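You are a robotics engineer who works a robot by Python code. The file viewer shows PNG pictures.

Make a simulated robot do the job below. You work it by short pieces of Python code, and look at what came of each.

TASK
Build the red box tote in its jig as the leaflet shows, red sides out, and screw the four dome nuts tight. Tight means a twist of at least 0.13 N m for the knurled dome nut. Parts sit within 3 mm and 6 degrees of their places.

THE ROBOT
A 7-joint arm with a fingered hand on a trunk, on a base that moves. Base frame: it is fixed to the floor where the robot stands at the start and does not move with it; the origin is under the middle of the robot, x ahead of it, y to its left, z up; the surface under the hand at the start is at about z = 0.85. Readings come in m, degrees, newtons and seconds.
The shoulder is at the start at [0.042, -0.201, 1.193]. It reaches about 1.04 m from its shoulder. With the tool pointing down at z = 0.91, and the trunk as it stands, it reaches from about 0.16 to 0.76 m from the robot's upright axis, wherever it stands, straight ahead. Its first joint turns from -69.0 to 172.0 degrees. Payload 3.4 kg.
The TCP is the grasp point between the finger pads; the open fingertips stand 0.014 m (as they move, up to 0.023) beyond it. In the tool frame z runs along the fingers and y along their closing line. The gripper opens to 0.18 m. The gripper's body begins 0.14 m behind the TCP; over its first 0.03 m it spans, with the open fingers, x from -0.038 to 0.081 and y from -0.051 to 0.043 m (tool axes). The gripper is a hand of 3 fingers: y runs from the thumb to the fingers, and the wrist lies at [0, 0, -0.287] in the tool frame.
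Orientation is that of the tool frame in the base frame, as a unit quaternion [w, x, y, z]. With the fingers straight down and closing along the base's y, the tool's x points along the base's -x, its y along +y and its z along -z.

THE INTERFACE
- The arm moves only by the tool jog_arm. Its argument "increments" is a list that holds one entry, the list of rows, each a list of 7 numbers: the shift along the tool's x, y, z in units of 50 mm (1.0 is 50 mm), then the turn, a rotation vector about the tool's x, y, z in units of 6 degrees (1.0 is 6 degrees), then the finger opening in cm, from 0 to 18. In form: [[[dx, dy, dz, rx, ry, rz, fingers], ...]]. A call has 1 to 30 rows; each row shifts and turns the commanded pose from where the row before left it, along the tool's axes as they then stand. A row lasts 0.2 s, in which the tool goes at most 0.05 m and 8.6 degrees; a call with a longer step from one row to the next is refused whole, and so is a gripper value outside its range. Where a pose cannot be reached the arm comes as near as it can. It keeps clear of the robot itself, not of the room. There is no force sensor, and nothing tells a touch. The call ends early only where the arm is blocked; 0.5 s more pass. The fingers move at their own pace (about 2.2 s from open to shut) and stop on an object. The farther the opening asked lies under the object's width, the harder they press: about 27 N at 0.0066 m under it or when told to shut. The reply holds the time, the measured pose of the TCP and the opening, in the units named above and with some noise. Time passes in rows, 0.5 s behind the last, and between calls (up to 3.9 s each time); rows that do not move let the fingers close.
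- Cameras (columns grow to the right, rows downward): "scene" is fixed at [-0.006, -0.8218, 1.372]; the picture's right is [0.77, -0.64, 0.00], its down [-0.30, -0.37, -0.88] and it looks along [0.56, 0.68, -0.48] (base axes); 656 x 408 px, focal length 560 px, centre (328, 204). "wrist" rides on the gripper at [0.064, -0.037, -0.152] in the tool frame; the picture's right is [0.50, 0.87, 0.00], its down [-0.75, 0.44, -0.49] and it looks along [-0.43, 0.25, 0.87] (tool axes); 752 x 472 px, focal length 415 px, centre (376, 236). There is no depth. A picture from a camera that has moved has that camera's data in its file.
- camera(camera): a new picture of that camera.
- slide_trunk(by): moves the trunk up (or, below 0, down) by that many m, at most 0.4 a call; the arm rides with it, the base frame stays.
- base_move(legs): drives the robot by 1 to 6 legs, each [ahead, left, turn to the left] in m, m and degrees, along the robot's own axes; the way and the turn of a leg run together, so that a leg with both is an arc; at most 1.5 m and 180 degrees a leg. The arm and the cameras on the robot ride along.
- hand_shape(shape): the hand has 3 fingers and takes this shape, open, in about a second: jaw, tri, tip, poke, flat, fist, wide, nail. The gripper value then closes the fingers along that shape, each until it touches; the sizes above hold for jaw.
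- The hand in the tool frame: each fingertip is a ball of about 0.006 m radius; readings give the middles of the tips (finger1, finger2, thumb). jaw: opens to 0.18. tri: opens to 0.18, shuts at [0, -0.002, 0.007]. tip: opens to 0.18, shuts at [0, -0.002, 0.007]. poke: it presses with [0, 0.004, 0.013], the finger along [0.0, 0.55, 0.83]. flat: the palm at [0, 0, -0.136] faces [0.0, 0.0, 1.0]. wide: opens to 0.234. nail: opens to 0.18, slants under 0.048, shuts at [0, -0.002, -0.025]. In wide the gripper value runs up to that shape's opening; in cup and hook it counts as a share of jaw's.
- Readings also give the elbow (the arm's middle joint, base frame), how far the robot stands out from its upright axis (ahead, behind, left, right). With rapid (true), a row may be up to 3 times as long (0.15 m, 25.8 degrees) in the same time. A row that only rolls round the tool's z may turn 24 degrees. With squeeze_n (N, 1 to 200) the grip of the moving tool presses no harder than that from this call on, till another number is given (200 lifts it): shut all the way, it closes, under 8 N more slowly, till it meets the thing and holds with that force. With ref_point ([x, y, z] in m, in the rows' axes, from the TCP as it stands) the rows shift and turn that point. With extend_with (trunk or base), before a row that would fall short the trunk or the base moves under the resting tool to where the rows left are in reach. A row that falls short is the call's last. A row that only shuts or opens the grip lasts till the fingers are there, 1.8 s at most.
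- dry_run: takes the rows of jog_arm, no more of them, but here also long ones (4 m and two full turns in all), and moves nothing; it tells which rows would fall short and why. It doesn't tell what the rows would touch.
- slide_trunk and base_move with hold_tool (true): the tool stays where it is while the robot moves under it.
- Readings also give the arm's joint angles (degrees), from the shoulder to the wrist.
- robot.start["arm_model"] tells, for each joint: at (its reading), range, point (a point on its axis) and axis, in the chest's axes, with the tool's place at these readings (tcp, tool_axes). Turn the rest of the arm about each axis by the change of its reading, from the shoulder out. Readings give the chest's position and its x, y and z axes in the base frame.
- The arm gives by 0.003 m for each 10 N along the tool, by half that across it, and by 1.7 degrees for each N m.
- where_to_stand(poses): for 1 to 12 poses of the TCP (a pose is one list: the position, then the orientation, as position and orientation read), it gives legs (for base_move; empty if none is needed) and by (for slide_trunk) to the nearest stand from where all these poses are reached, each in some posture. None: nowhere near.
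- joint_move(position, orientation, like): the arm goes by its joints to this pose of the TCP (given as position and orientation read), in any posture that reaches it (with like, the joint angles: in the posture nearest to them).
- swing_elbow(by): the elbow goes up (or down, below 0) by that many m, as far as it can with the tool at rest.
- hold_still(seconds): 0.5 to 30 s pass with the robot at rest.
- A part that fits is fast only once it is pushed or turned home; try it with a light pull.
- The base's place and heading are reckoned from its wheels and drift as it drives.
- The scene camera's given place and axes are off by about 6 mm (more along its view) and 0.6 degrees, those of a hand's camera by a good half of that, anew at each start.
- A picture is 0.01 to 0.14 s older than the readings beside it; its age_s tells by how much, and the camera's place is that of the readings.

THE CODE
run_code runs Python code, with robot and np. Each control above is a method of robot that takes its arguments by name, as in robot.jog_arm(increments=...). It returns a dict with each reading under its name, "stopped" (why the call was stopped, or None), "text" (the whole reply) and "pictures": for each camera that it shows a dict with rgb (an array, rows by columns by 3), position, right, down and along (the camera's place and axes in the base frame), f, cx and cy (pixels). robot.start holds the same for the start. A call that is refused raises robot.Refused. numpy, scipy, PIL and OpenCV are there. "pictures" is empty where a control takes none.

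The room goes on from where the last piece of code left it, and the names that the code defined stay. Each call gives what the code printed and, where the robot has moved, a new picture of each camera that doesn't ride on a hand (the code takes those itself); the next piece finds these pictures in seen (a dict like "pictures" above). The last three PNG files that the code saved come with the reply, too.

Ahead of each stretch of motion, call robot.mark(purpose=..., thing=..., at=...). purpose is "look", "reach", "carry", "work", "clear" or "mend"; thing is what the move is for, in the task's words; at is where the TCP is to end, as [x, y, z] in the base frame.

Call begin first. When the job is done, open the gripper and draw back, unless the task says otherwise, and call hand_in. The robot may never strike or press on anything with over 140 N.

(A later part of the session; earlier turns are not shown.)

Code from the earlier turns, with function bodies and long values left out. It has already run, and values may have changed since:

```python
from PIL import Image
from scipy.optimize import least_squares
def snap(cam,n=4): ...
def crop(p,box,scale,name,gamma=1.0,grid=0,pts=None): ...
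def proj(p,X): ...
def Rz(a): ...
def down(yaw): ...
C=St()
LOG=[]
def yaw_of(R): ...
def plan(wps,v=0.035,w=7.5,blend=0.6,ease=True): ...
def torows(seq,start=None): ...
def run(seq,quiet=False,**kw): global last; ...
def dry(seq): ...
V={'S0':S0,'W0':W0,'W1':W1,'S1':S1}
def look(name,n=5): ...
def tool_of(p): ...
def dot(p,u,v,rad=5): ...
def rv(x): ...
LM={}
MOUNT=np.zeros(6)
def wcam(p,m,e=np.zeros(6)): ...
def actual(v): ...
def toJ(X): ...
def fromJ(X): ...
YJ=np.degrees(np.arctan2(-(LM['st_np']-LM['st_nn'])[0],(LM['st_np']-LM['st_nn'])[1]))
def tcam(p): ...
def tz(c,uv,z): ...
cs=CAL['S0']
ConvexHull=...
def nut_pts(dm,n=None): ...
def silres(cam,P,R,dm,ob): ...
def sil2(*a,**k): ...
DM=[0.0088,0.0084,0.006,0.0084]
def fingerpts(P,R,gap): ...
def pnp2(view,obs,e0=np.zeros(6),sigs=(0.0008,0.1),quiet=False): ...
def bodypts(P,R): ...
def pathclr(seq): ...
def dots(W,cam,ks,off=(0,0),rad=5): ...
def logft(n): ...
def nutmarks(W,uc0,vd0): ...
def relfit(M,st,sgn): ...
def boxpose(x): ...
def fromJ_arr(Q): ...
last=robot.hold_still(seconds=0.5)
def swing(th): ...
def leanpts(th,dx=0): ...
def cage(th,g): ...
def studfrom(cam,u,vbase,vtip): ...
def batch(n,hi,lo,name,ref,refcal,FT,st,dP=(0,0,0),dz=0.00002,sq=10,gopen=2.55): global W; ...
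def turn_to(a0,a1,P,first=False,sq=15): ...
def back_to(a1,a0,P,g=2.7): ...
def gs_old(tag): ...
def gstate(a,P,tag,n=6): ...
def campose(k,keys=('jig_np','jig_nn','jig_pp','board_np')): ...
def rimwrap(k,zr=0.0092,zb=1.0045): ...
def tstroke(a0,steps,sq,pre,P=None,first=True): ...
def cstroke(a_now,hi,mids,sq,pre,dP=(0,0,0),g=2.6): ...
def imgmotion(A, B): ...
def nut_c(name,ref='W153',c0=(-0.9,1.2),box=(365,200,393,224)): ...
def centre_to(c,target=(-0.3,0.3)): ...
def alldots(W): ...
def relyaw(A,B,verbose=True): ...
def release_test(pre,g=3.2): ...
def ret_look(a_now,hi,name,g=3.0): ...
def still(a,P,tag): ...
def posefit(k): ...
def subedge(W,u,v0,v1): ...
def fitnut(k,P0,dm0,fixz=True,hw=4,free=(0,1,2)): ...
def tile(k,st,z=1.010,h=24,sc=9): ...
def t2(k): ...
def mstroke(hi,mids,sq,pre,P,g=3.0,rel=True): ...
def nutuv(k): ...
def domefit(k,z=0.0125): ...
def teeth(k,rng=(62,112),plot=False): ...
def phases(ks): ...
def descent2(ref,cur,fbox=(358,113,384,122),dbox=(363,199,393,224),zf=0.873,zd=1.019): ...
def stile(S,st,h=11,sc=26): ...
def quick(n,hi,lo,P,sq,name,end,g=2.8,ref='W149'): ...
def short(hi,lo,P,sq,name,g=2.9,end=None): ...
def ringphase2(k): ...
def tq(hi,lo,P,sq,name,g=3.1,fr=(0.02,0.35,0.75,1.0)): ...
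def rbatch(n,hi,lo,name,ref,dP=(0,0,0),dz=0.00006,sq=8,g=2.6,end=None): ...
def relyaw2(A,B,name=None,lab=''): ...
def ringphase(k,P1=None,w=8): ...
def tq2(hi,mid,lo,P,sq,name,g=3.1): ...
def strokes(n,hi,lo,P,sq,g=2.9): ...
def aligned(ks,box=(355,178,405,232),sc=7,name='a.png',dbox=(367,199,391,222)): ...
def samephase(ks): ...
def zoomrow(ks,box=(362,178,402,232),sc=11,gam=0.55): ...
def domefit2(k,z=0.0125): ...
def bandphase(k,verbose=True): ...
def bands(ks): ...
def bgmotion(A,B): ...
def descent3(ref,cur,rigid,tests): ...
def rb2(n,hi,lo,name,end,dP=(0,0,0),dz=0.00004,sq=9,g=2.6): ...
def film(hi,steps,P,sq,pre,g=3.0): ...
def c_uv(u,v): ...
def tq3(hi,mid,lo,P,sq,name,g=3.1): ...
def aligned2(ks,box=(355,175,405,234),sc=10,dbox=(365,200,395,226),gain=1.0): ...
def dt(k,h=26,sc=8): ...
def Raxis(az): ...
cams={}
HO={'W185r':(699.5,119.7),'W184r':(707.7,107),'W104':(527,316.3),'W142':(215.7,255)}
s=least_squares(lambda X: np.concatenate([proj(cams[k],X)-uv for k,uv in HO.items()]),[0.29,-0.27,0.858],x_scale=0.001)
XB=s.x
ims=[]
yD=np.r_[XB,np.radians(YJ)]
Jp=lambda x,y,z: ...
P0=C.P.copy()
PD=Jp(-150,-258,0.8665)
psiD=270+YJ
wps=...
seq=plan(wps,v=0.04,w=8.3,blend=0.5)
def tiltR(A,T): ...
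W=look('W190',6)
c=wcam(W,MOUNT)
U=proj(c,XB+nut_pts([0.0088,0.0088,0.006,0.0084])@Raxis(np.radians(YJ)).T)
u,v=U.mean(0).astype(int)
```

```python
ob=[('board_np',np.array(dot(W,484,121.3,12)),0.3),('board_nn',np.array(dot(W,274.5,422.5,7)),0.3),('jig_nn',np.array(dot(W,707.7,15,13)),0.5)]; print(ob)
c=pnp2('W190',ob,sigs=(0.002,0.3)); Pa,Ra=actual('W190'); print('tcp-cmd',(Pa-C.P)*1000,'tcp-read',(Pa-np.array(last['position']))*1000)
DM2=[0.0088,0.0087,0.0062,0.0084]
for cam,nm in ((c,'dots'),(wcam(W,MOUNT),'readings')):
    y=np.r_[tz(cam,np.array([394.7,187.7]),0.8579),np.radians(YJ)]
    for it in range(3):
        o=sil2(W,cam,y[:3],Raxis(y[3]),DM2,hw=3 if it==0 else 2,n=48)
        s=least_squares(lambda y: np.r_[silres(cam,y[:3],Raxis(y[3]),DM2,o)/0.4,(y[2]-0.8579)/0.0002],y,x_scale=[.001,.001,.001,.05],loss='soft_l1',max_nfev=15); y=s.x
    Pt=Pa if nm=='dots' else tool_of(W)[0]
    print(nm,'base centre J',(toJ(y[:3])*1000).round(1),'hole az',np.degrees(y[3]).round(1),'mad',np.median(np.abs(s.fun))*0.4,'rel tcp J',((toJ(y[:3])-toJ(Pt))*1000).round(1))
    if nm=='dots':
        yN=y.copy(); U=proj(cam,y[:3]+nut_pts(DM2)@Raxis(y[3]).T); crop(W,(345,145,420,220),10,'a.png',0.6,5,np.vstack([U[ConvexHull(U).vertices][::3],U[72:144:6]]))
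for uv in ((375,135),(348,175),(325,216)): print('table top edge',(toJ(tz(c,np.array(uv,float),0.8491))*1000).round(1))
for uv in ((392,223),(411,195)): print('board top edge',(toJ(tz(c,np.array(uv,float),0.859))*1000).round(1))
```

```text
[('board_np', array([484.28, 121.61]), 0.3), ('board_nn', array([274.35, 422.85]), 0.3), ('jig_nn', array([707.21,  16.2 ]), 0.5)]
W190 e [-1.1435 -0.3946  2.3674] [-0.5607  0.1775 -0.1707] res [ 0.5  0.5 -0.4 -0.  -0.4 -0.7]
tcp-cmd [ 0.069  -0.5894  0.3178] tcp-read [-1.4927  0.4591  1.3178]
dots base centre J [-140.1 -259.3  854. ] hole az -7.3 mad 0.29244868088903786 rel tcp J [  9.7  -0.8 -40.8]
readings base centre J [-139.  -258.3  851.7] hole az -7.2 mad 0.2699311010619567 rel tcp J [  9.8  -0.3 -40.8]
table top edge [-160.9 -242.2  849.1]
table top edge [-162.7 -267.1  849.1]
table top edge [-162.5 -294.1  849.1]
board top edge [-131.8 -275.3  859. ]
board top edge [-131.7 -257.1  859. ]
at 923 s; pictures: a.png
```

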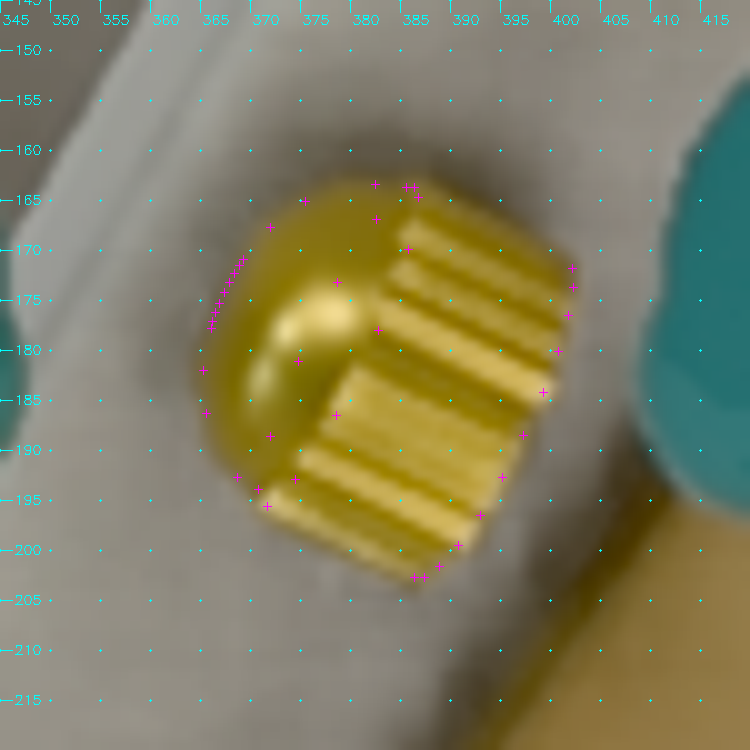

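```python
S=snap('scene',12); V['S190']=S
Pt,Rt=tool_of(W); ft=np.array(last['fingertips']); U=proj(cs,Pt+ft@Rt.T); print(U)
crop(S,(175,262,275,332),13,'a.png',0.6,10,U)
crop(W,(335,225,425,315),10,'b.png',0.6,10,proj(tcam(W),ft));
y=np.r_[yN[:2],yN[3],1.0]
for it in range(3):
    dm=list(np.array(DM2)*y[3]); o=sil2(W,c,np.r_[y[:2],0.8491+dm[0]],Raxis(y[2]),dm,hw=4 if it==0 else 2,n=48)
    s=least_squares(lambda y: silres(c,np.r_[y[:2],0.8491+0.0088*y[3]],Raxis(y[2]),list(np.array(DM2)*y[3]),o)/0.4,y,x_scale=[.001,.001,.05,.05],loss='soft_l1',max_nfev=15); y=s.x
XN=np.r_[y[:2],0.8491+0.0088*y[3]]; azN=np.degrees(y[2]); print('base centre J',(toJ(XN)*1000).round(1),'az',azN,'scale',y[3],'tcp J',(toJ(Pa)*1000).round(1))
```

```text
[[226.4195 290.7153]
 [235.827  305.3176]
 [208.7385 305.5477]]
base centre J [-141.1 -258.1  857.6] az -7.421829238558848 scale 0.9666214119605118 tcp J [-149.8 -258.6  894.8]
at 923 s; pictures: a.png, b.png
```

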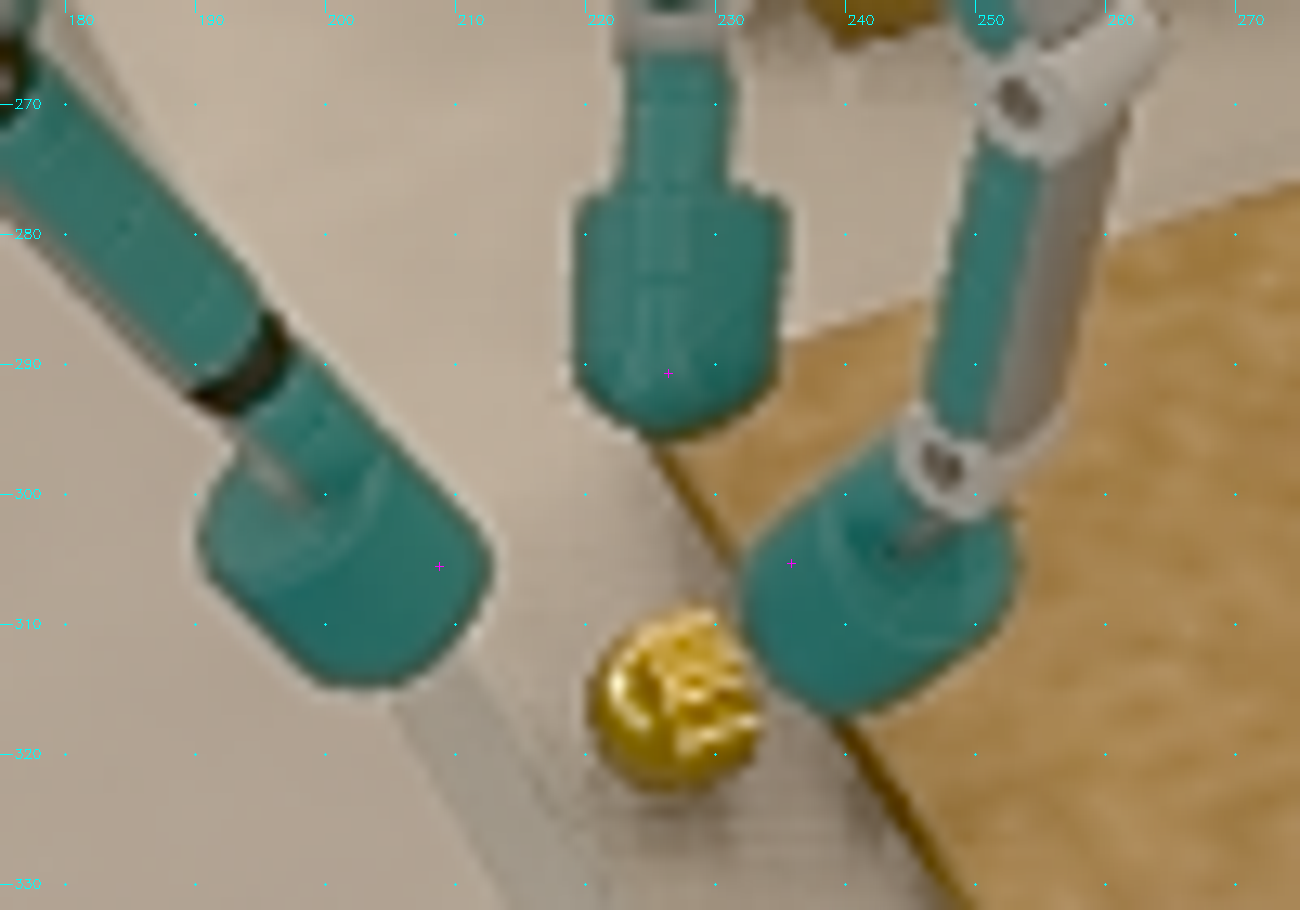

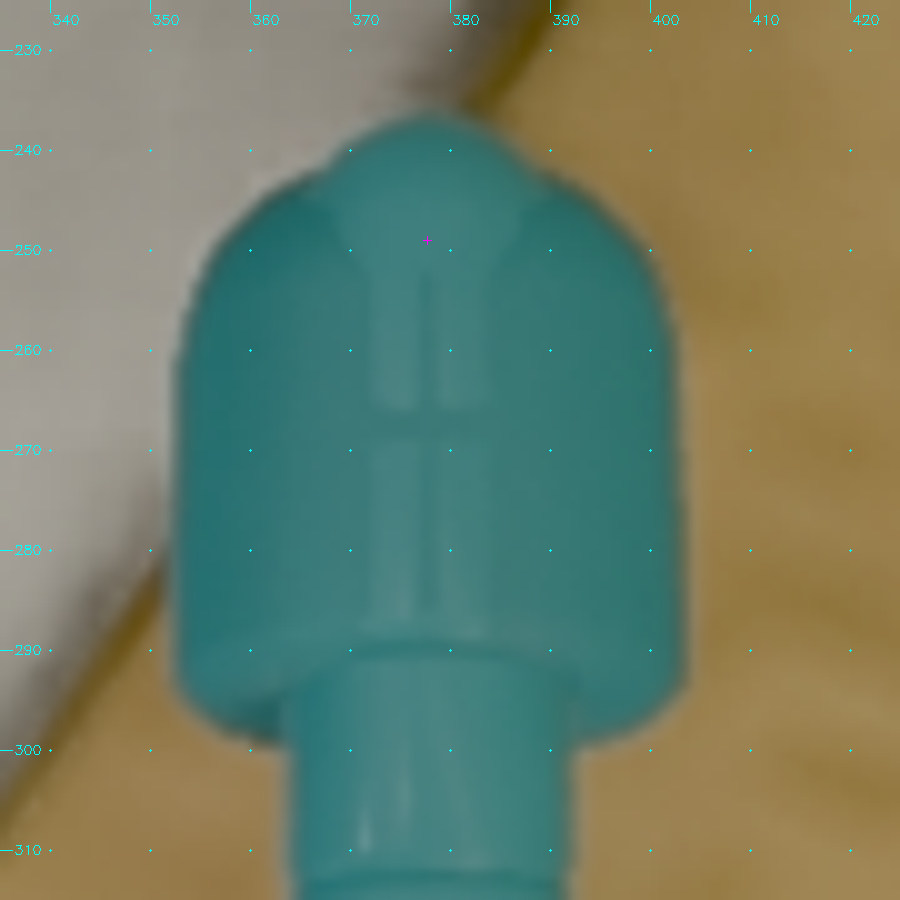

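```python
for i,(P_,R_,g_,r) in enumerate(LOG):
    if P_[2]<0.90 and r['clock']>200:
        print(i,r['clock'],P_.round(4),'psi',round(yaw_of(R_)),'g',round(g_,2),'err',((np.array(r['position'])-P_)*1000).round(1),'gap',r['finger_gap'],(np.array(r['fingertips'])*1000).round(1).tolist())
for k in V:
    W_=V[k]
    if 'cmd' in W_ and W_['cmd'][0][2]<0.90 and W_['read']['clock']>200: print(k,W_['read']['clock'],W_['cmd'][0])
print([(k) for k in V if k.startswith('S')][-30:])
```

```text
102 234.1 [ 0.5183 -0.2188  0.8865] psi 145 g 2.8 err [ 1.3  2.5 -0.5] gap 0.0286 [[18.2, 10.5, 6.8], [-17.8, 10.8, 7.1], [0.8, -19.4, 7.1]]
103 235.4 [ 0.5184 -0.219   0.8642] psi 145 g 2.5 err [ 2.5 -0.9  0.1] gap 0.0263 [[16.2, 9.4, 7.6], [-16.6, 9.1, 7.2], [-0.1, -19.6, 6.8]]
104 236.4 [ 0.5184 -0.219   0.8632] psi 145 g 0.0 err [ 2.2 -0.4  1.6] gap 0.0134 [[12.3, 7.6, 8.5], [-12.8, 7.0, 6.9], [0.3, -13.6, 7.8]]
105 237.5 [ 0.5184 -0.219   0.8752] psi 145 g 0.0 err [ 1.4  0.8 -0.2] gap 0.0161 [[9.8, 5.8, 7.2], [-12.2, 6.9, 7.1], [0.5, -12.1, 5.1]]
143 388.7 [ 0.588  -0.1695  0.886 ] psi 145 g 3.0 err [ 2.7  1.2 -1.6] gap 0.0285 [[18.7, 10.3, 6.7], [-17.4, 9.5, 6.5], [0.1, -21.3, 7.5]]
144 389.7 [ 0.5878 -0.1703  0.8638] psi 145 g 2.5 err [ 1.1 -0.1  1.4] gap 0.0246 [[15.9, 9.9, 7.9], [-16.8, 9.8, 7.2], [0.3, -19.6, 9.1]]
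145 390.7 [ 0.5875 -0.1691  0.8631] psi 145 g 0 err [2.4 0.7 2.1] gap 0.0132 [[12.8, 7.5, 6.8], [-12.2, 6.5, 6.3], [-0.7, -12.3, 7.8]]
146 392.1 [ 0.5875 -0.1691  0.8831] psi 145 g 0 err [ 0.7  1.2 -1.4] gap 0.0148 [[11.0, 6.8, 6.3], [-12.2, 6.5, 6.3], [0.2, -10.3, 5.7]]
176 483.4 [ 0.6092 -0.155   0.8895] psi 140 g 18 err [ 2.1 -0.2  0. ] gap 0.1501 [[68.7, 40.1, 8.1], [-68.8, 39.6, 7.8], [-0.3, -79.7, 7.1]]
177 484.5 [ 0.6038 -0.154   0.8895] psi 140 g 18 err [ 3.4 -1.6  0.8] gap 0.1798 [[83.7, 48.4, 6.5], [-82.7, 47.6, 7.3], [0.4, -96.9, 8.3]]
178 485.4 [ 0.6019 -0.1537  0.8895] psi 140 g 18 err [2.3 0.3 0. ] gap 0.18 [[83.7, 48.4, 6.5], [-83.4, 49.3, 8.4], [0.4, -96.9, 8.3]]
188 505.1 [ 0.3596 -0.0565  0.8856] psi -95 g 3.0 err [ 1.2 -0.3 -0.5] gap 0.0299 [[18.4, 10.9, 6.5], [-17.8, 9.9, 6.4], [0.5, -21.9, 8.0]]
189 507.3 [ 0.3611 -0.0555  0.8645] psi -95 g 0 err [ 0.8  0.3 -1. ] gap 0.0159 [[11.5, 6.9, 6.9], [-12.6, 7.0, 7.5], [-0.3, -11.5, 5.5]]
190 508.4 [ 0.3591 -0.0555  0.8845] psi -95 g 0 err [ 2.6  0.7 -2. ] gap 0.0156 [[11.0, 5.9, 7.0], [-12.6, 7.0, 7.5], [0.4, -12.0, 6.1]]
322 923.3 [ 0.2797 -0.263   0.8945] psi -100 g 3.0 err [ 1.6 -1.  -1. ] gap 0.0322 [[19.3, 11.5, 7.0], [-18.4, 10.6, 6.4], [0.6, -21.3, 7.5]]
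W96 234.1 [ 0.5183 -0.2188  0.8865]
W97 235.4 [ 0.5184 -0.219   0.8642]
W98 237.5 [ 0.5184 -0.219   0.8752]
W110 388.7 [ 0.588  -0.1695  0.886 ]
W111 389.7 [ 0.5878 -0.1703  0.8638]
W112 392.1 [ 0.5875 -0.1691  0.8831]
W133 483.4 [ 0.6092 -0.155   0.8895]
W144 505.1 [ 0.3596 -0.0565  0.8856]
W145 508.4 [ 0.3591 -0.0555  0.8845]
W190 923.3 [ 0.2797 -0.263   0.8945]
['S100', 'S101', 'S102', 'S103', 'S104', 'S105', 'S106', 'S107', 'S108', 'SK0', 'S110', 'S113', 'S118', 'S121', 'S122', 'S130', 'S131', 'S132', 'S133', 'S134', 'S135', 'S140', 'S141', 'S142', 'S143', 'S144', 'S146', 'S161', 'S185', 'S190']
at 923 s; pictures: none, as the robot has not moved
```

```python
def padpts():
    sl=np.radians(50); a=np.array([np.cos(sl),0,-np.sin(sl)]); b=np.array([np.sin(sl),0,np.cos(sl)]); t=np.array([0,1,0.]); o=[]   # finger frame: x radial out, y lateral, z along tool z (down)
    c0=5.5*b-1.5*a; Rp=11.3; fr=3.5
    for ph in np.radians(np.arange(0,360,15)):
        n=np.cos(ph)*b+np.sin(ph)*t
        for q in np.radians([0,30,60,90]): o.append(c0+a*(fr-fr*np.cos(q))+n*(Rp-fr+fr*np.sin(q)))
        for L in (7,11,15,19): o.append(c0+a*L+n*Rp)
        o.append(c0+n*4)
    for th in np.radians(np.arange(0,181,15)):
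        for ph in np.radians(np.arange(0,360,20)): o.append(6*np.array([np.sin(th)*np.cos(ph),np.sin(th)*np.sin(ph),np.cos(th)]))
    return np.array(o)
PAD=padpts(); print('lowest below ball centre',PAD[:,2].max())
def finger_mm(az,rho,side=0):
    e=np.array([np.cos(np.radians(az)),np.sin(np.radians(az)),0]); t=np.array([-e[1],e[0],0])
    return np.outer(PAD[:,0]+rho,e)+np.outer(PAD[:,1]+side,t)+np.outer(PAD[:,2]+7,[0,0,1])
XNj=toJ(XN)*1000
def nut_sdf(Q):   # J mm
    s=XNj[0]-Q[:,0]; r=np.hypot(Q[:,1]-XNj[1],Q[:,2]-XNj[2])
    d1=np.c_[r-8.5,np.abs(s-4.2)-4.2]; cyl=np.linalg.norm(np.maximum(d1,0),axis=1)+np.minimum(d1.max(1),0)
    k0=np.hypot(r/8.1,np.maximum(s-8.4,0)/6.0); k1=np.hypot(r/8.1**2,np.maximum(s-8.4,0)/36)+1e-9; dome=np.where(s>8.4,k0*(k0-1)/k1,99)
    return np.minimum(cyl,dome)
def env_sdf(Q):
    d=np.c_[-131.7-Q[:,0],Q[:,2]-859]; b=np.linalg.norm(np.maximum(d,0),axis=1)+np.minimum(d.max(1),0)
    d=np.c_[-165.5-Q[:,0],Q[:,2]-849.1]; t=np.linalg.norm(np.maximum(d,0),axis=1)+np.minimum(d.max(1),0)
    return b.min(),t.min()
def pose_pick(al,xc,zc):
    R=rv(np.radians([0,-al,0]))@down(270); return np.array([xc,XNj[1],zc])-7*R[:,2],R
def evalpick(al,xc,zc,r0=20):
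    P,R=pose_pick(al,xc,zc); out=[]; eb=et=99; cn=99
    for az in (30,-90):
        hit=None
        for rho in np.arange(r0,3,-0.5):
            Q=P+finger_mm(az,rho)@R.T; d=nut_sdf(Q); b,t=env_sdf(Q); eb=min(eb,b); et=min(et,t)
            if rho==r0: cn=min(cn,d.min())
            if d.min()<-1.0:
                q=Q[d.argmin()]; g=np.array([nut_sdf(q[None]+e*0.3)[0]-nut_sdf(q[None]-e*0.3)[0] for e in np.eye(3)]); hit=(rho,(q-XNj).round(1),(g/np.linalg.norm(g)).round(2)); break
        out.append(hit)
    return eb,et,cn,out
for al in (0,10,20,30):
    for xc in (-149,-152,-155):
        for zc in (858,860,862):
            eb,et,cn,o=evalpick(al,xc,zc)
            if eb>-2 and et>-2: print(al,xc,zc,'board %.1f table %.1f nut %.1f'%(eb,et,cn),'f',*(o[0] or ()),'| th',*(o[1] or ()))
```

```text
lowest below ball centre 10.463813458135746
0 -155 858 board -1.8 table -1.6 nut 2.9 f 15.0 [-5.4  7.1  0.4] [0.   1.   0.06] | th 5.0 [-12.9   0.    0.4] [-1.    0.    0.04]
0 -155 860 board -1.2 table 0.4 nut 3.1 f 15.0 [-5.4  7.3  0.8] [0.   0.99 0.11] | th 5.0 [-13.1   0.    0.8] [-1.    0.    0.09]
0 -155 862 board -0.6 table 2.4 nut 3.5 f 14.5 [-5.7  6.8  2.8] [0.   0.92 0.38] | th 4.5 [-12.6   0.    2.8] [-0.95  0.    0.31]
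10 -152 862 board -1.5 table 1.6 nut 3.9 f 14.0 [-4.4  7.   2.5] [0.   0.94 0.34] | th 8.0 [-12.8   0.    2.5] [-0.97  0.    0.26]
10 -155 858 board -1.0 table -0.2 nut 3.1 f 15.0 [-5.3  7.3  0.3] [0.   1.   0.05] | th 5.0 [-12.9   0.   -1. ] [-0.99  0.   -0.1 ]
10 -155 860 board -0.5 table 1.0 nut 3.4 f 14.5 [-5.5  6.8  2.3] [0.   0.95 0.32] | th 5.5 [-13.4   0.    0.9] [-1.    0.    0.09]
10 -155 862 board -0.1 table 2.0 nut 3.9 f 14.0 [-7.4  7.   2.5] [-0.83  0.54  0.12] | th 5.0 [-13.2   0.    1.5] [-0.99  0.    0.15]
20 -149 862 board -1.2 table -1.0 nut 4.7 f 13.5 [-1.4  6.6  3.6] [0.   0.88 0.48] | th 12.0 [-13.2   0.    0.8] [-1.    0.    0.08]
20 -152 860 board -1.1 table -1.2 nut 3.8 f 14.0 [-4.8  6.4  3. ] [0.   0.91 0.42] | th 9.0 [-13.4   0.   -0.2] [-1.    0.   -0.02]
20 -152 862 board -0.2 table -0.7 nut 4.6 f 13.5 [-4.4  6.6  3.6] [0.   0.88 0.48] | th 8.5 [-13.    0.    0.4] [-1.    0.    0.05]
20 -155 858 board -0.0 table -1.9 nut 3.3 f 15.0 [-7.3  7.3  1.2] [-0.73  0.67  0.1 ] | th 5.5 [-13.1   0.   -1. ] [-1.   0.  -0.1]
20 -155 860 board 0.6 table -1.1 nut 3.8 f 14.0 [-7.2  7.   1.7] [-0.84  0.54  0.03] | th 5.5 [-13.1   0.    1. ] [-0.99  0.    0.11]
20 -155 862 board 1.5 table -0.3 nut 4.6 f 13.5 [-7.4  6.6  3.6] [-0.74  0.59  0.32] | th 5.5 [-13.2   0.    1.5] [-0.99  0.    0.15]
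at 923 s; pictures: none, as the robot has not moved
```

```python
import time
W=look('W191')
crop(V['W191'],(300,130,460,270),6,'a.png')
```

```text
at 923 s; pictures: a.png
```

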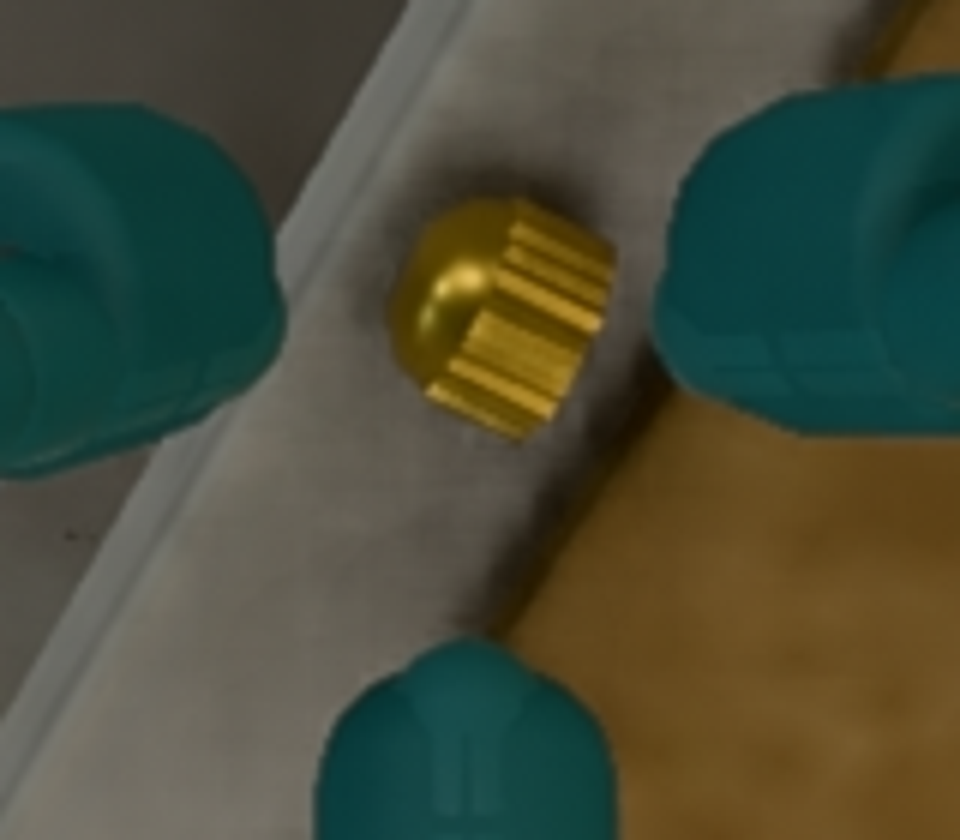

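```python
crop(V['W191'],(0,0,752,472),1.6,'a.png',0.7)
S=snap('scene',3); crop(S,(0,0,656,408),1.8,'b.png',0.8)
print(last['text'])
print(DM, DM2)
```

```text
clock: 923.3
position: [0.2813, -0.264, 0.8935]
orientation: [-0.001, 0.766, 0.643, 0.0]
finger_gap: 0.0322
shape: jaw
fingertips: [[0.0193, 0.0115, 0.007], [-0.0184, 0.0106, 0.0064], [0.0006, -0.0213, 0.0075]]
joint angles: [74.4, 102.5, -98.5, 121.9, -100.5, 67.7, -149.0]
elbow: [-0.0106, -0.4061, 1.3256]
joints allow a turn about the tool's z of: [320.0, -20.0]
trunk travel left (down, up): [-0.421, 0.122]
robot x, y, heading: [0.0181, 0.1757, -0.1]
stands out: [0.34, 0.272, 0.264, 0.659]
chest position: [0.0234, 0.1696, 1.3163]
chest axes: [[0.9999, -0.0028, -0.0103], [0.0029, 1.0, 0.0061], [0.0103, -0.0062, 0.9999]]
[0.0088, 0.0084, 0.006, 0.0084] [0.0088, 0.0087, 0.0062, 0.0084]
at 923 s; pictures: a.png, b.png
```

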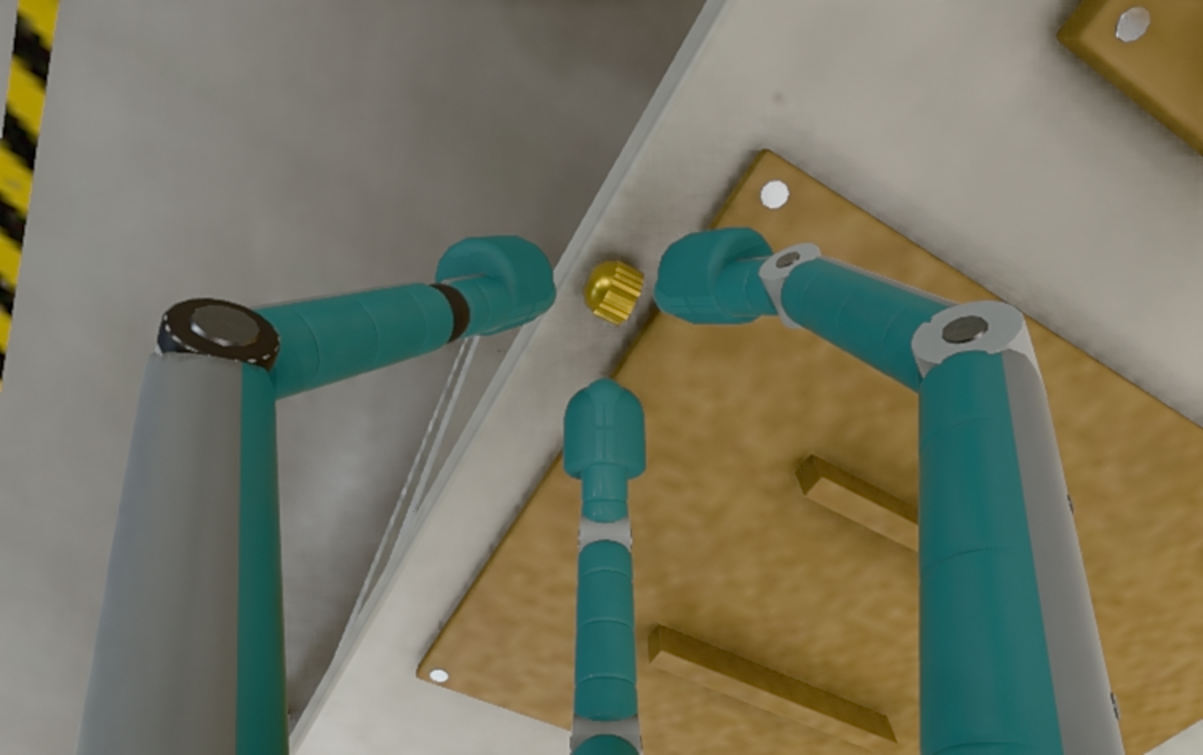

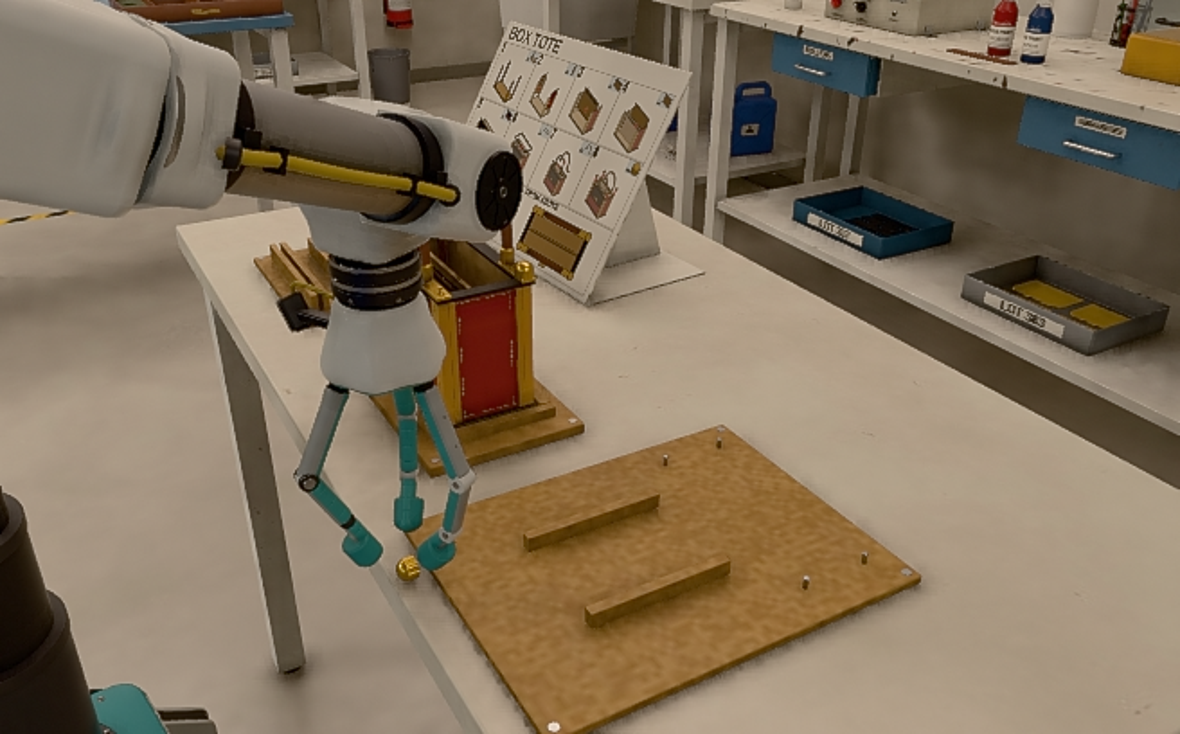

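```python
print(XNj)
for al in (0,10,15,20,25,30):
    for xc in (-155,-153.5,-152,-150.5):
        for zc in (860,861,862):
            eb,et,cn,o=evalpick(al,xc,zc,20)
            if eb>-1.3 and et>-1.3 and o[0] is not None: print(al,xc,zc,'board %.1f table %.1f nut %.1f'%(eb,et,cn),o)
```

```text
[-141.0817 -258.0759  857.6063]
0 -155 860 board -1.2 table 0.4 nut 3.1 [(np.float64(15.0), array([-5.4,  7.3,  0.8]), array([0.  , 0.99, 0.11])), (np.float64(5.0), array([-13.1,   0. ,   0.8]), array([-1.  ,  0.  ,  0.09]))]
0 -155 861 board -1.0 table 1.4 nut 3.3 [(np.float64(14.5), array([-5.7,  6.8,  1.8]), array([0.  , 0.97, 0.26])), (np.float64(5.0), array([-13.1,   0. ,   1.8]), array([-0.98,  0.  ,  0.19]))]
0 -155 862 board -0.6 table 2.4 nut 3.5 [(np.float64(14.5), array([-5.7,  6.8,  2.8]), array([0.  , 0.92, 0.38])), (np.float64(4.5), array([-12.6,   0. ,   2.8]), array([-0.95,  0.  ,  0.31]))]
10 -155 860 board -0.5 table 1.0 nut 3.4 [(np.float64(14.5), array([-5.5,  6.8,  2.3]), array([0.  , 0.95, 0.32])), (np.float64(5.5), array([-13.4,   0. ,   0.9]), array([-1.  ,  0.  ,  0.09]))]
10 -155 861 board -0.3 table 1.3 nut 3.6 [(np.float64(14.0), array([-5.8,  6.4,  3.3]), array([0.  , 0.89, 0.45])), (np.float64(5.0), array([-12.9,   0. ,   2. ]), array([-0.98,  0.  ,  0.21]))]
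10 -155 862 board -0.1 table 2.0 nut 3.9 [(np.float64(14.0), array([-7.4,  7. ,  2.5]), array([-0.83,  0.54,  0.12])), (np.float64(5.0), array([-13.2,   0. ,   1.5]), array([-0.99,  0.  ,  0.15]))]
10 -153.5 861 board -1.2 table 1.2 nut 3.6 [(np.float64(14.5), array([-6. ,  6.8,  2.9]), array([0.  , 0.92, 0.4 ])), (np.float64(6.5), array([-12.8,   0. ,   1.7]), array([-0.98,  0.  ,  0.18]))]
10 -153.5 862 board -1.1 table 1.8 nut 3.9 [(np.float64(14.0), array([-5.9,  7. ,  2.5]), array([0.  , 0.94, 0.34])), (np.float64(6.5), array([-12.8,   0. ,   2.7]), array([-0.96,  0.  ,  0.29]))]
15 -155 860 board -0.1 table -0.1 nut 3.6 [(np.float64(14.5), array([-5.5,  6.8,  3. ]), array([0.  , 0.91, 0.4 ])), (np.float64(5.5), array([-13.2,   0. ,   1. ]), array([-1. ,  0. ,  0.1]))]
15 -155 861 board 0.1 table 0.1 nut 3.9 [(np.float64(14.0), array([-7.3,  7. ,  2.1]), array([-0.81,  0.57,  0.11])), (np.float64(5.0), array([-13. ,   0. ,   0.5]), array([-1.  ,  0.  ,  0.06]))]
15 -155 862 board 0.7 table 0.6 nut 4.2 [(np.float64(13.5), array([-5.8,  6.6,  3.5]), array([0.  , 0.88, 0.47])), (np.float64(5.0), array([-13. ,   0. ,   1.5]), array([-0.99,  0.  ,  0.16]))]
15 -153.5 861 board -0.5 table 0.2 nut 3.9 [(np.float64(14.0), array([-6.2,  6.4,  3.4]), array([0.  , 0.88, 0.47])), (np.float64(7.0), array([-13.2,   0. ,   1.6]), array([-0.99,  0.  ,  0.16]))]
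15 -153.5 862 board -0.4 table 0.3 nut 4.2 [(np.float64(13.5), array([-6. ,  6.6,  3. ]), array([0.  , 0.91, 0.42])), (np.float64(6.5), array([-12.9,   0. ,   1.2]), array([-0.99,  0.  ,  0.12]))]
15 -152 862 board -0.9 table 0.5 nut 4.2 [(np.float64(13.5), array([-4.5,  6.6,  3. ]), array([0.  , 0.91, 0.42])), (np.float64(8.5), array([-13.3,   0. ,   0.6]), array([-1.  ,  0.  ,  0.06]))]
20 -155 860 board 0.6 table -1.1 nut 3.8 [(np.float64(14.0), array([-7.2,  7. ,  1.7]), array([-0.84,  0.54,  0.03])), (np.float64(5.5), array([-13.1,   0. ,   1. ]), array([-0.99,  0.  ,  0.11]))]
20 -155 861 board 0.9 table -0.5 nut 4.1 [(np.float64(14.0), array([-7.2,  7. ,  2.7]), array([-0.12,  0.92,  0.38])), (np.float64(5.5), array([-13.2,   0. ,   0.5]), array([-1.  ,  0.  ,  0.05]))]
20 -155 862 board 1.5 table -0.3 nut 4.6 [(np.float64(13.5), array([-7.4,  6.6,  3.6]), array([-0.74,  0.59,  0.32])), (np.float64(5.5), array([-13.2,   0. ,   1.5]), array([-0.99,  0.  ,  0.15]))]
20 -153.5 860 board -0.6 table -1.2 nut 3.8 [(np.float64(14.0), array([-6.3,  6.4,  3. ]), array([0.  , 0.91, 0.42])), (np.float64(7.0), array([-13. ,   0. ,   0.5]), array([-1.  ,  0.  ,  0.05]))]
20 -153.5 861 board 0.0 table -0.8 nut 4.1 [(np.float64(14.0), array([-5.7,  7. ,  2.7]), array([0.  , 0.93, 0.35])), (np.float64(7.0), array([-13.1,   0. ,  -0. ]), array([-1.,  0., -0.]))]
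20 -153.5 862 board 0.7 table -0.6 nut 4.6 [(np.float64(13.5), array([-5.9,  6.6,  3.6]), array([0.  , 0.88, 0.48])), (np.float64(7.0), array([-13.1,   0. ,   1. ]), array([-1. ,  0. ,  0.1]))]
20 -152 860 board -1.1 table -1.2 nut 3.8 [(np.float64(14.0), array([-4.8,  6.4,  3. ]), array([0.  , 0.91, 0.42])), (np.float64(9.0), array([-13.4,   0. ,  -0.2]), array([-1.  ,  0.  , -0.02]))]
20 -152 861 board -0.6 table -1.3 nut 4.1 [(np.float64(14.0), array([-4.2,  7. ,  2.7]), array([0.  , 0.93, 0.35])), (np.float64(8.5), array([-12.9,   0. ,   1. ]), array([-0.99,  0.  ,  0.1 ]))]
20 -152 862 board -0.2 table -0.7 nut 4.6 [(np.float64(13.5), array([-4.4,  6.6,  3.6]), array([0.  , 0.88, 0.48])), (np.float64(8.5), array([-13. ,   0. ,   0.4]), array([-1.  ,  0.  ,  0.05]))]
20 -150.5 862 board -0.8 table -0.9 nut 4.6 [(np.float64(13.5), array([-2.9,  6.6,  3.6]), array([0.  , 0.88, 0.48])), (np.float64(10.5), array([-13.4,   0. ,  -0.2]), array([-1.  ,  0.  , -0.02]))]
at 923 s; pictures: none, as the robot has not moved
```

```python
Pj,Rj=pose_pick(10,-154.5,860.5)
RG=Rz(YJ+1)@Rj; PG=fromJ(Pj/1000)-np.array([0,-0.0006,0.0003])
print(Pj,PG,RG.round(3),yaw_of(RG))
seq=plan([(PG+[0,0,0.013],RG,2.8)],v=0.012,w=5)
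print(len(seq)); print(dry(seq))
```

```text
[-155.7155 -258.0759  867.3937] [ 0.2741 -0.2614  0.8671] [[ 0.158  0.972  0.171]
 [ 0.987 -0.155 -0.027]
 [ 0.     0.174 -0.985]] -99.0845770213373
4
4 rows: every row is in reach
fingertips at the last pose, as now bent (base frame): [[0.291, -0.245, 0.874], [0.286, -0.283, 0.874], [0.256, -0.259, 0.868]]
None
at 923 s; pictures: scene
```

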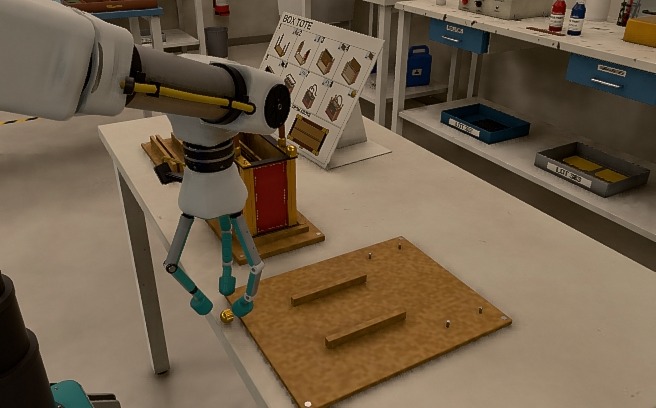

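```python
robot.mark(purpose='reach',thing='fourth dome nut (lying on its side)',at=[float(x) for x in PG])
run(seq)
look('W192',1); look('W192',5)
print({k:np.round(toJ(v)*1000,1) for k,v in LM.items()})
crop(V['W192'],(300,140,460,280),6,'a.png',0.7)
```

```text
t 924.7 P [ 0.2759 -0.2625  0.8795] err mm [ 1.8 -1.1 -0.6] rot err [ 0.04 -0.02  0.29] yaw -98.8 gap 0.0286 q [72.6, 108.2, -102.3, 128.3, -111.6, 55.5, -144.9] stopped None
{'A0': array([-60.3, 243.1, 984.1]), 'A1': array([-61.1, 313.4, 984.1]), 'B0': array([-60.4, 347.5, 982.9]), 'B1': array([-60.8, 417.8, 982.9]), 'D0': array([ 88.9, 237.4, 975.2]), 'D1': array([ 89.1, 424.1, 975.2]), 'F0': array([ 29.9, 240.2, 983.1]), 'F1': array([ 29.9, 420.7, 983.1]), 'K0': array([-19.9, 240.2, 983.2]), 'K1': array([-19.8, 420.9, 983.1]), 'board_nn': array([-122.1, -454.9,  859.3]), 'board_np': array([-122.2, -209.6,  859.1]), 'board_pn': array([ 190.5, -454.8,  859.2]), 'board_pp': array([ 190.5, -209.5,  859.2]), 'jig_nn': array([ -71.6, -131.8,  861. ]), 'jig_np': array([-71.6, 130.7, 861. ]), 'jig_pn': array([  71.1, -131.8,  861. ]), 'jig_pp': array([ 71.1, 130.7, 861. ]), 'rack_nn': array([-86.8, 224.3, 858.9]), 'rack_np': array([-86.8, 437.2, 859. ]), 'rack_pn': array([106.2, 224.3, 858.9]), 'railA': array([-55.9, 276.1, 978.8]), 'st_nn': array([ -41. ,  -97.5, 1010.8]), 'st_np': array([ -41. ,   95.2, 1010.8]), 'st_pn': array([  41.2,  -97.5, 1010.8]), 'st_pp': array([  41.2,   95.2, 1010.8]), 'rack_pp': array([106.2, 437.2, 858.9]), 'fh_nn': array([  -5.6, -421.2,  873.9]), 'fh_np': array([  -5.2, -227.6,  873.9]), 'fh_pn': array([  76.4, -420.8,  873.7]), 'fh_pp': array([  76.5, -228.3,  873.8]), 'p1n': array([ 110.1, -427.4,  865.5]), 'p1p': array([ 110. , -234.7,  866.2]), 'p2n': array([ 169.9, -427.7,  865.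 ]), 'p2p': array([ 170.1, -234.6,  865.6])}
at 925 s; pictures: scene, a.png
```

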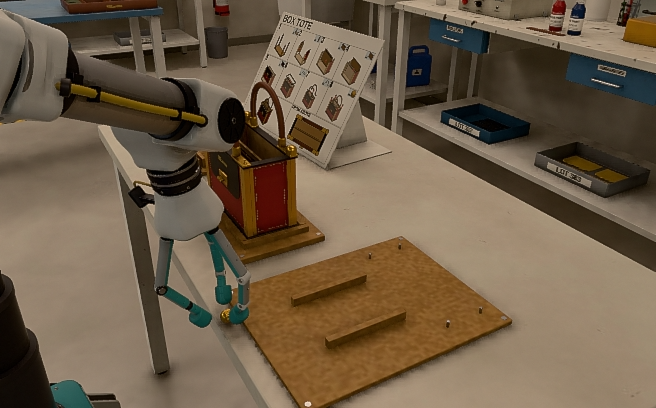

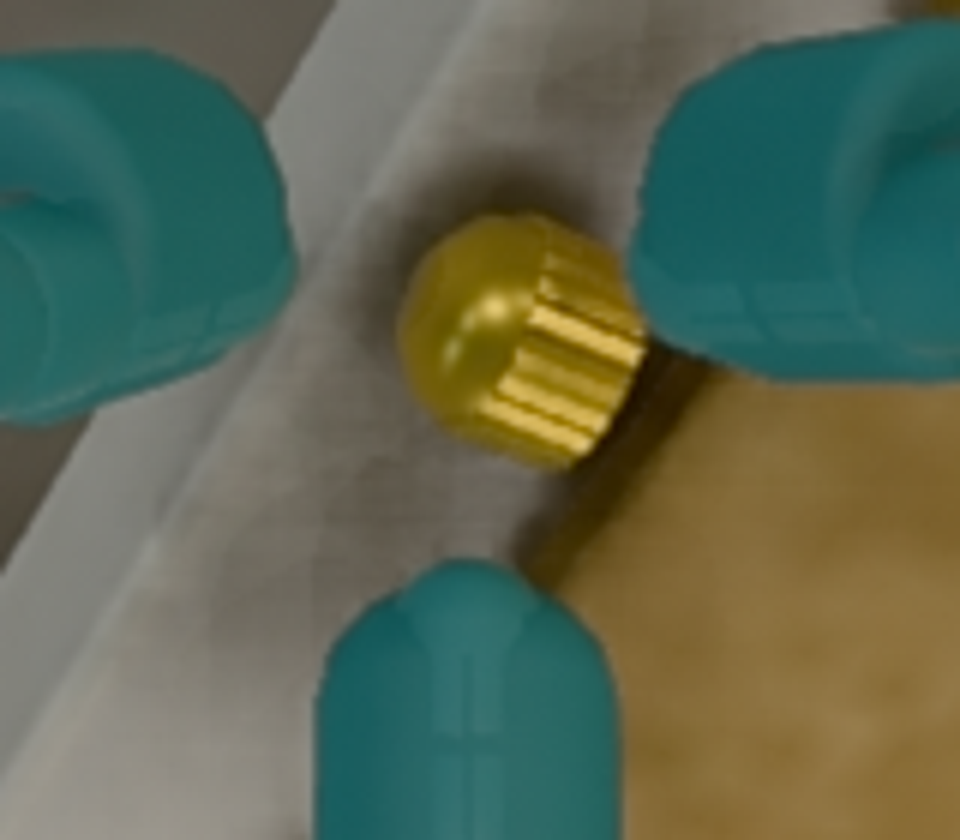

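```python
W=V['W192']; c0=wcam(W,MOUNT)
ks=[k for k in ('board_np','board_nn','jig_nn','jig_pn','board_pp','jig_np') if (LM[k]-c0['position'])@c0['along']>0.05 and 5<proj(c0,LM[k])[0]<747 and 5<proj(c0,LM[k])[1]<467]
print(ks,[proj(c0,LM[k]).round(0) for k in ks])
obs=dots(W,c0,ks,rad=7); cam=pnp2('W192',obs)
Pa,Ra=actual('W192'); print('actual J',toJ(Pa)*1000,'cmd J',toJ(C.P)*1000,'diff',(Pa-C.P)*1000)
Rn=Raxis(np.radians(-7.4)); P=XN.copy()
for it in range(3):
    ob=sil2(W,cam,P,Rn,DM2,hw=4 if it==0 else 2,n=36)
    s_=least_squares(lambda y: silres(cam,np.r_[y,P[2]],Rn,DM2,ob)/0.5,P[:2],x_scale=0.001,loss='soft_l1',max_nfev=10); P[:2]=s_.x
print('nut J',toJ(P)*1000,np.median(np.abs(s_.fun))*0.5,len(ob[0]))
print('nut rel TCP in J',(toJ(P)-toJ(Pa))*1000,' wanted at grip',XNj-Pj)
U=proj(cam,P+nut_pts(DM2)@Rn.T)
crop(W,(0,0,752,472),1.5,'b.png',0.7)
crop(W,(340,160,430,240),10,'a.png',0.7,0,U[::3])
```

```text
['board_np', 'board_nn', 'jig_nn'] [array([491., 134.]), array([265., 439.]), array([708.,  28.])]
board_np [493.58 129.58] [ 2.1  -4.68]
board_nn [266.43 437.3 ] [ 1.19 -1.93]
jig_nn [707.25  29.62] [-0.94  1.66]
W192 e [-1.5581 -0.4087  1.7116] [ 0.1267 -0.0315  0.2553] res [-0.6 13.3  0.1 -0.3  0.4 -0.8]
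actual J [-156.5068 -258.2536  879.8996] cmd J [-155.8206 -257.4852  880.0937] diff [-0.8101 -0.6364 -0.194 ]
nut J [-141.0606 -257.9819  857.6063] 0.40205849232660285 27
nut rel TCP in J [ 15.4461   0.2717 -22.2934]  wanted at grip [14.6339  0.     -9.7874]
at 925 s; pictures: b.png, a.png
```

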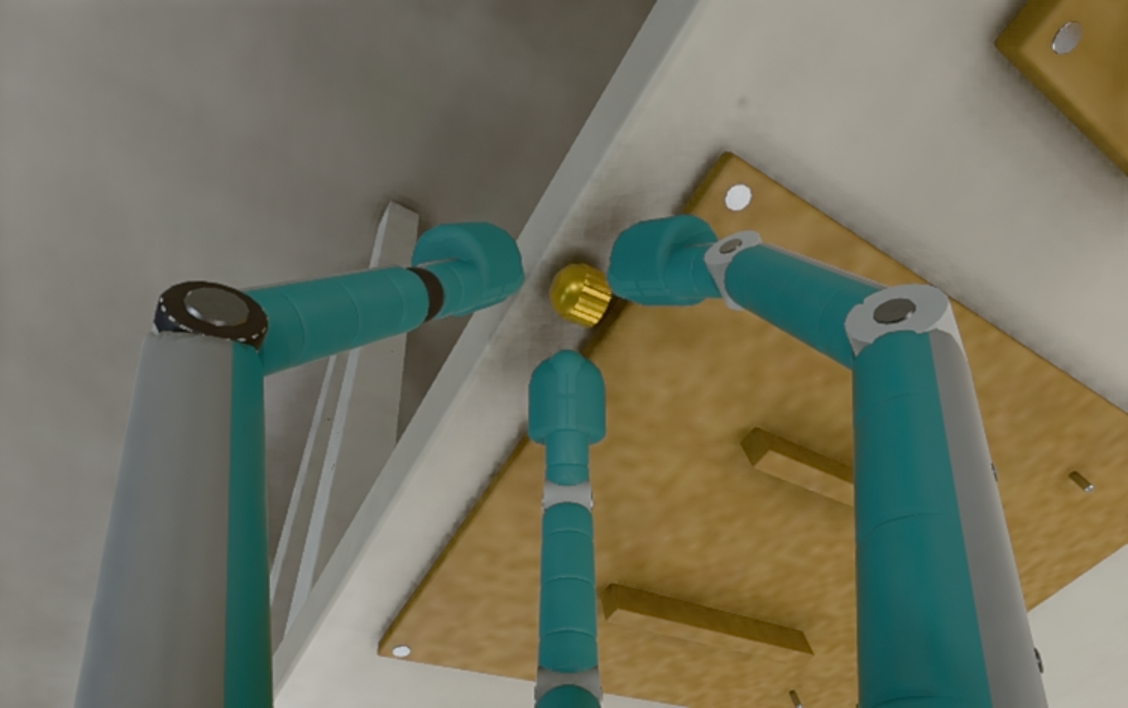

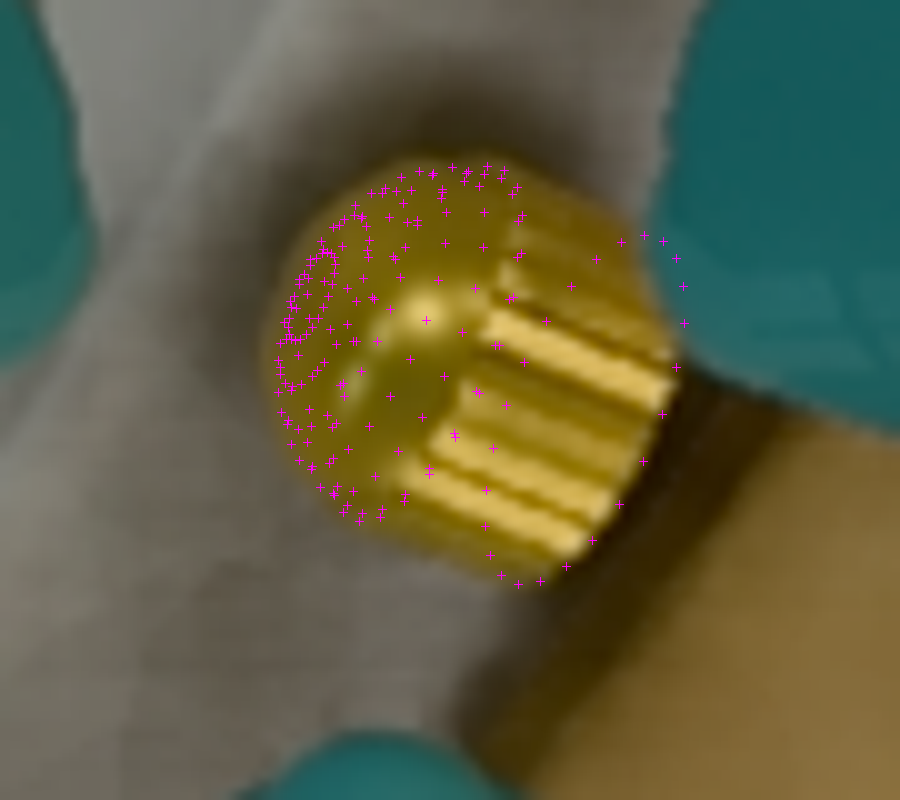

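```python
obs=dots(W,c0,['board_np'],off=(1,-2),rad=12)+dots(W,c0,['board_nn'],rad=8)+dots(W,c0,['jig_nn'],off=(2,-2),rad=14); cam=pnp2('W192',obs)
Pa,Ra=actual('W192'); print('actual J',toJ(Pa)*1000,'cmd J',toJ(C.P)*1000,'diff',(Pa-C.P)*1000)
P=XN.copy(); dm=list(DM2)
for it in range(3):
    ob=sil2(W,cam,P,Rn,dm,hw=4 if it==0 else 2,n=36)
    s_=least_squares(lambda y: silres(cam,np.r_[y[:2],P[2]],Rn,[DM2[0],DM2[1],y[2],DM2[3]],ob)/0.5,np.r_[P[:2],dm[2]],x_scale=0.001,loss='soft_l1',max_nfev=10); P[:2]=s_.x[:2]; dm[2]=s_.x[2]
print('nut J',toJ(P)*1000,dm,np.median(np.abs(s_.fun))*0.5,len(ob[0]))
print('nut rel TCP in J',(toJ(P)-toJ(Pa))*1000,' wanted at grip',XNj-Pj)
U=proj(cam,P+nut_pts(dm)@Rn.T)
crop(W,(340,160,430,240),10,'a.png',0.7,0,U[::3])
```

```text
board_np [492.17 131.7 ] [ 0.69 -2.56]
board_nn [266.32 438.75] [ 1.08 -0.48]
jig_nn [710.3   26.76] [ 2.11 -1.2 ]
W192 e [-0.2752 -0.5963 -0.0189] [-0.023   0.0483 -0.0411] res [ 2.   4.9 -0.8 -0.2 -0.6 -1. ]
actual J [-155.2108 -258.2136  878.1691] cmd J [-155.8206 -257.4852  880.0937] diff [ 0.4729 -0.8239 -1.9245]
nut J [-141.5144 -257.0177  857.6063] [0.0088, 0.0087, np.float64(0.005434002120320853), 0.0084] 0.5987077388903472 26
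nut rel TCP in J [ 13.6963   1.1959 -20.5628]  wanted at grip [14.6339  0.     -9.7874]
at 925 s; pictures: a.png
```

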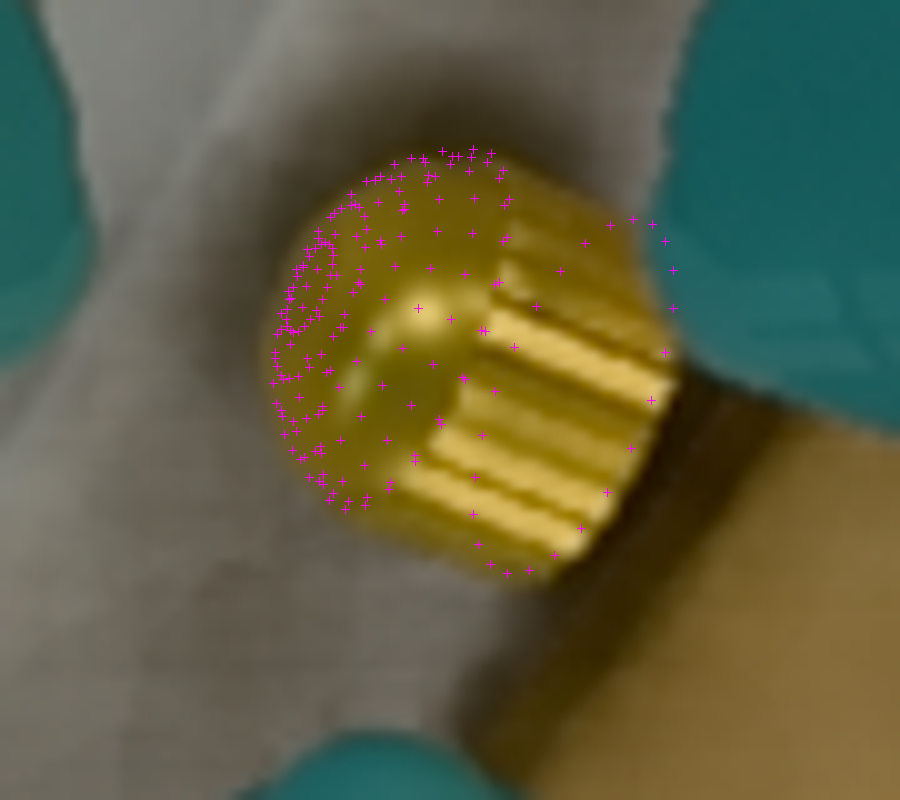

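```python
ims=[]
for k,uv,_ in obs:
    u,v=np.round(uv).astype(int); ims.append(crop(W,(u-20,max(v-20,0),u+20,max(v-20,0)+40),10,'t.png',0.8,0,np.array([uv,proj(cam,LM[k])])))
Image.fromarray(np.hstack(ims)).save('a.png')
W0=V['W191']; c1=wcam(W0,MOUNT)
o1=dots(W0,c1,['board_np'],rad=12)+dots(W0,c1,['board_nn'],rad=8)+dots(W0,c1,['jig_nn'],rad=14); cam1=pnp2('W191',o1); print(toJ(actual('W191')[0])*1000)
```

```text
board_np [484.28 121.6 ] [ 2.03 -2.08]
board_nn [272.38 426.16] [ 2.3  -2.18]
jig_nn [707.29  16.13] [ 2.27 -1.63]
W191 e [-0.8826 -0.8758  0.987 ] [-0.0913  0.0325 -0.0239] res [ 0.8  0.9 -0.7  0.1 -0.4 -0.6]
[-149.4877 -258.9963  893.4375]
at 925 s; pictures: t.png, a.png
```

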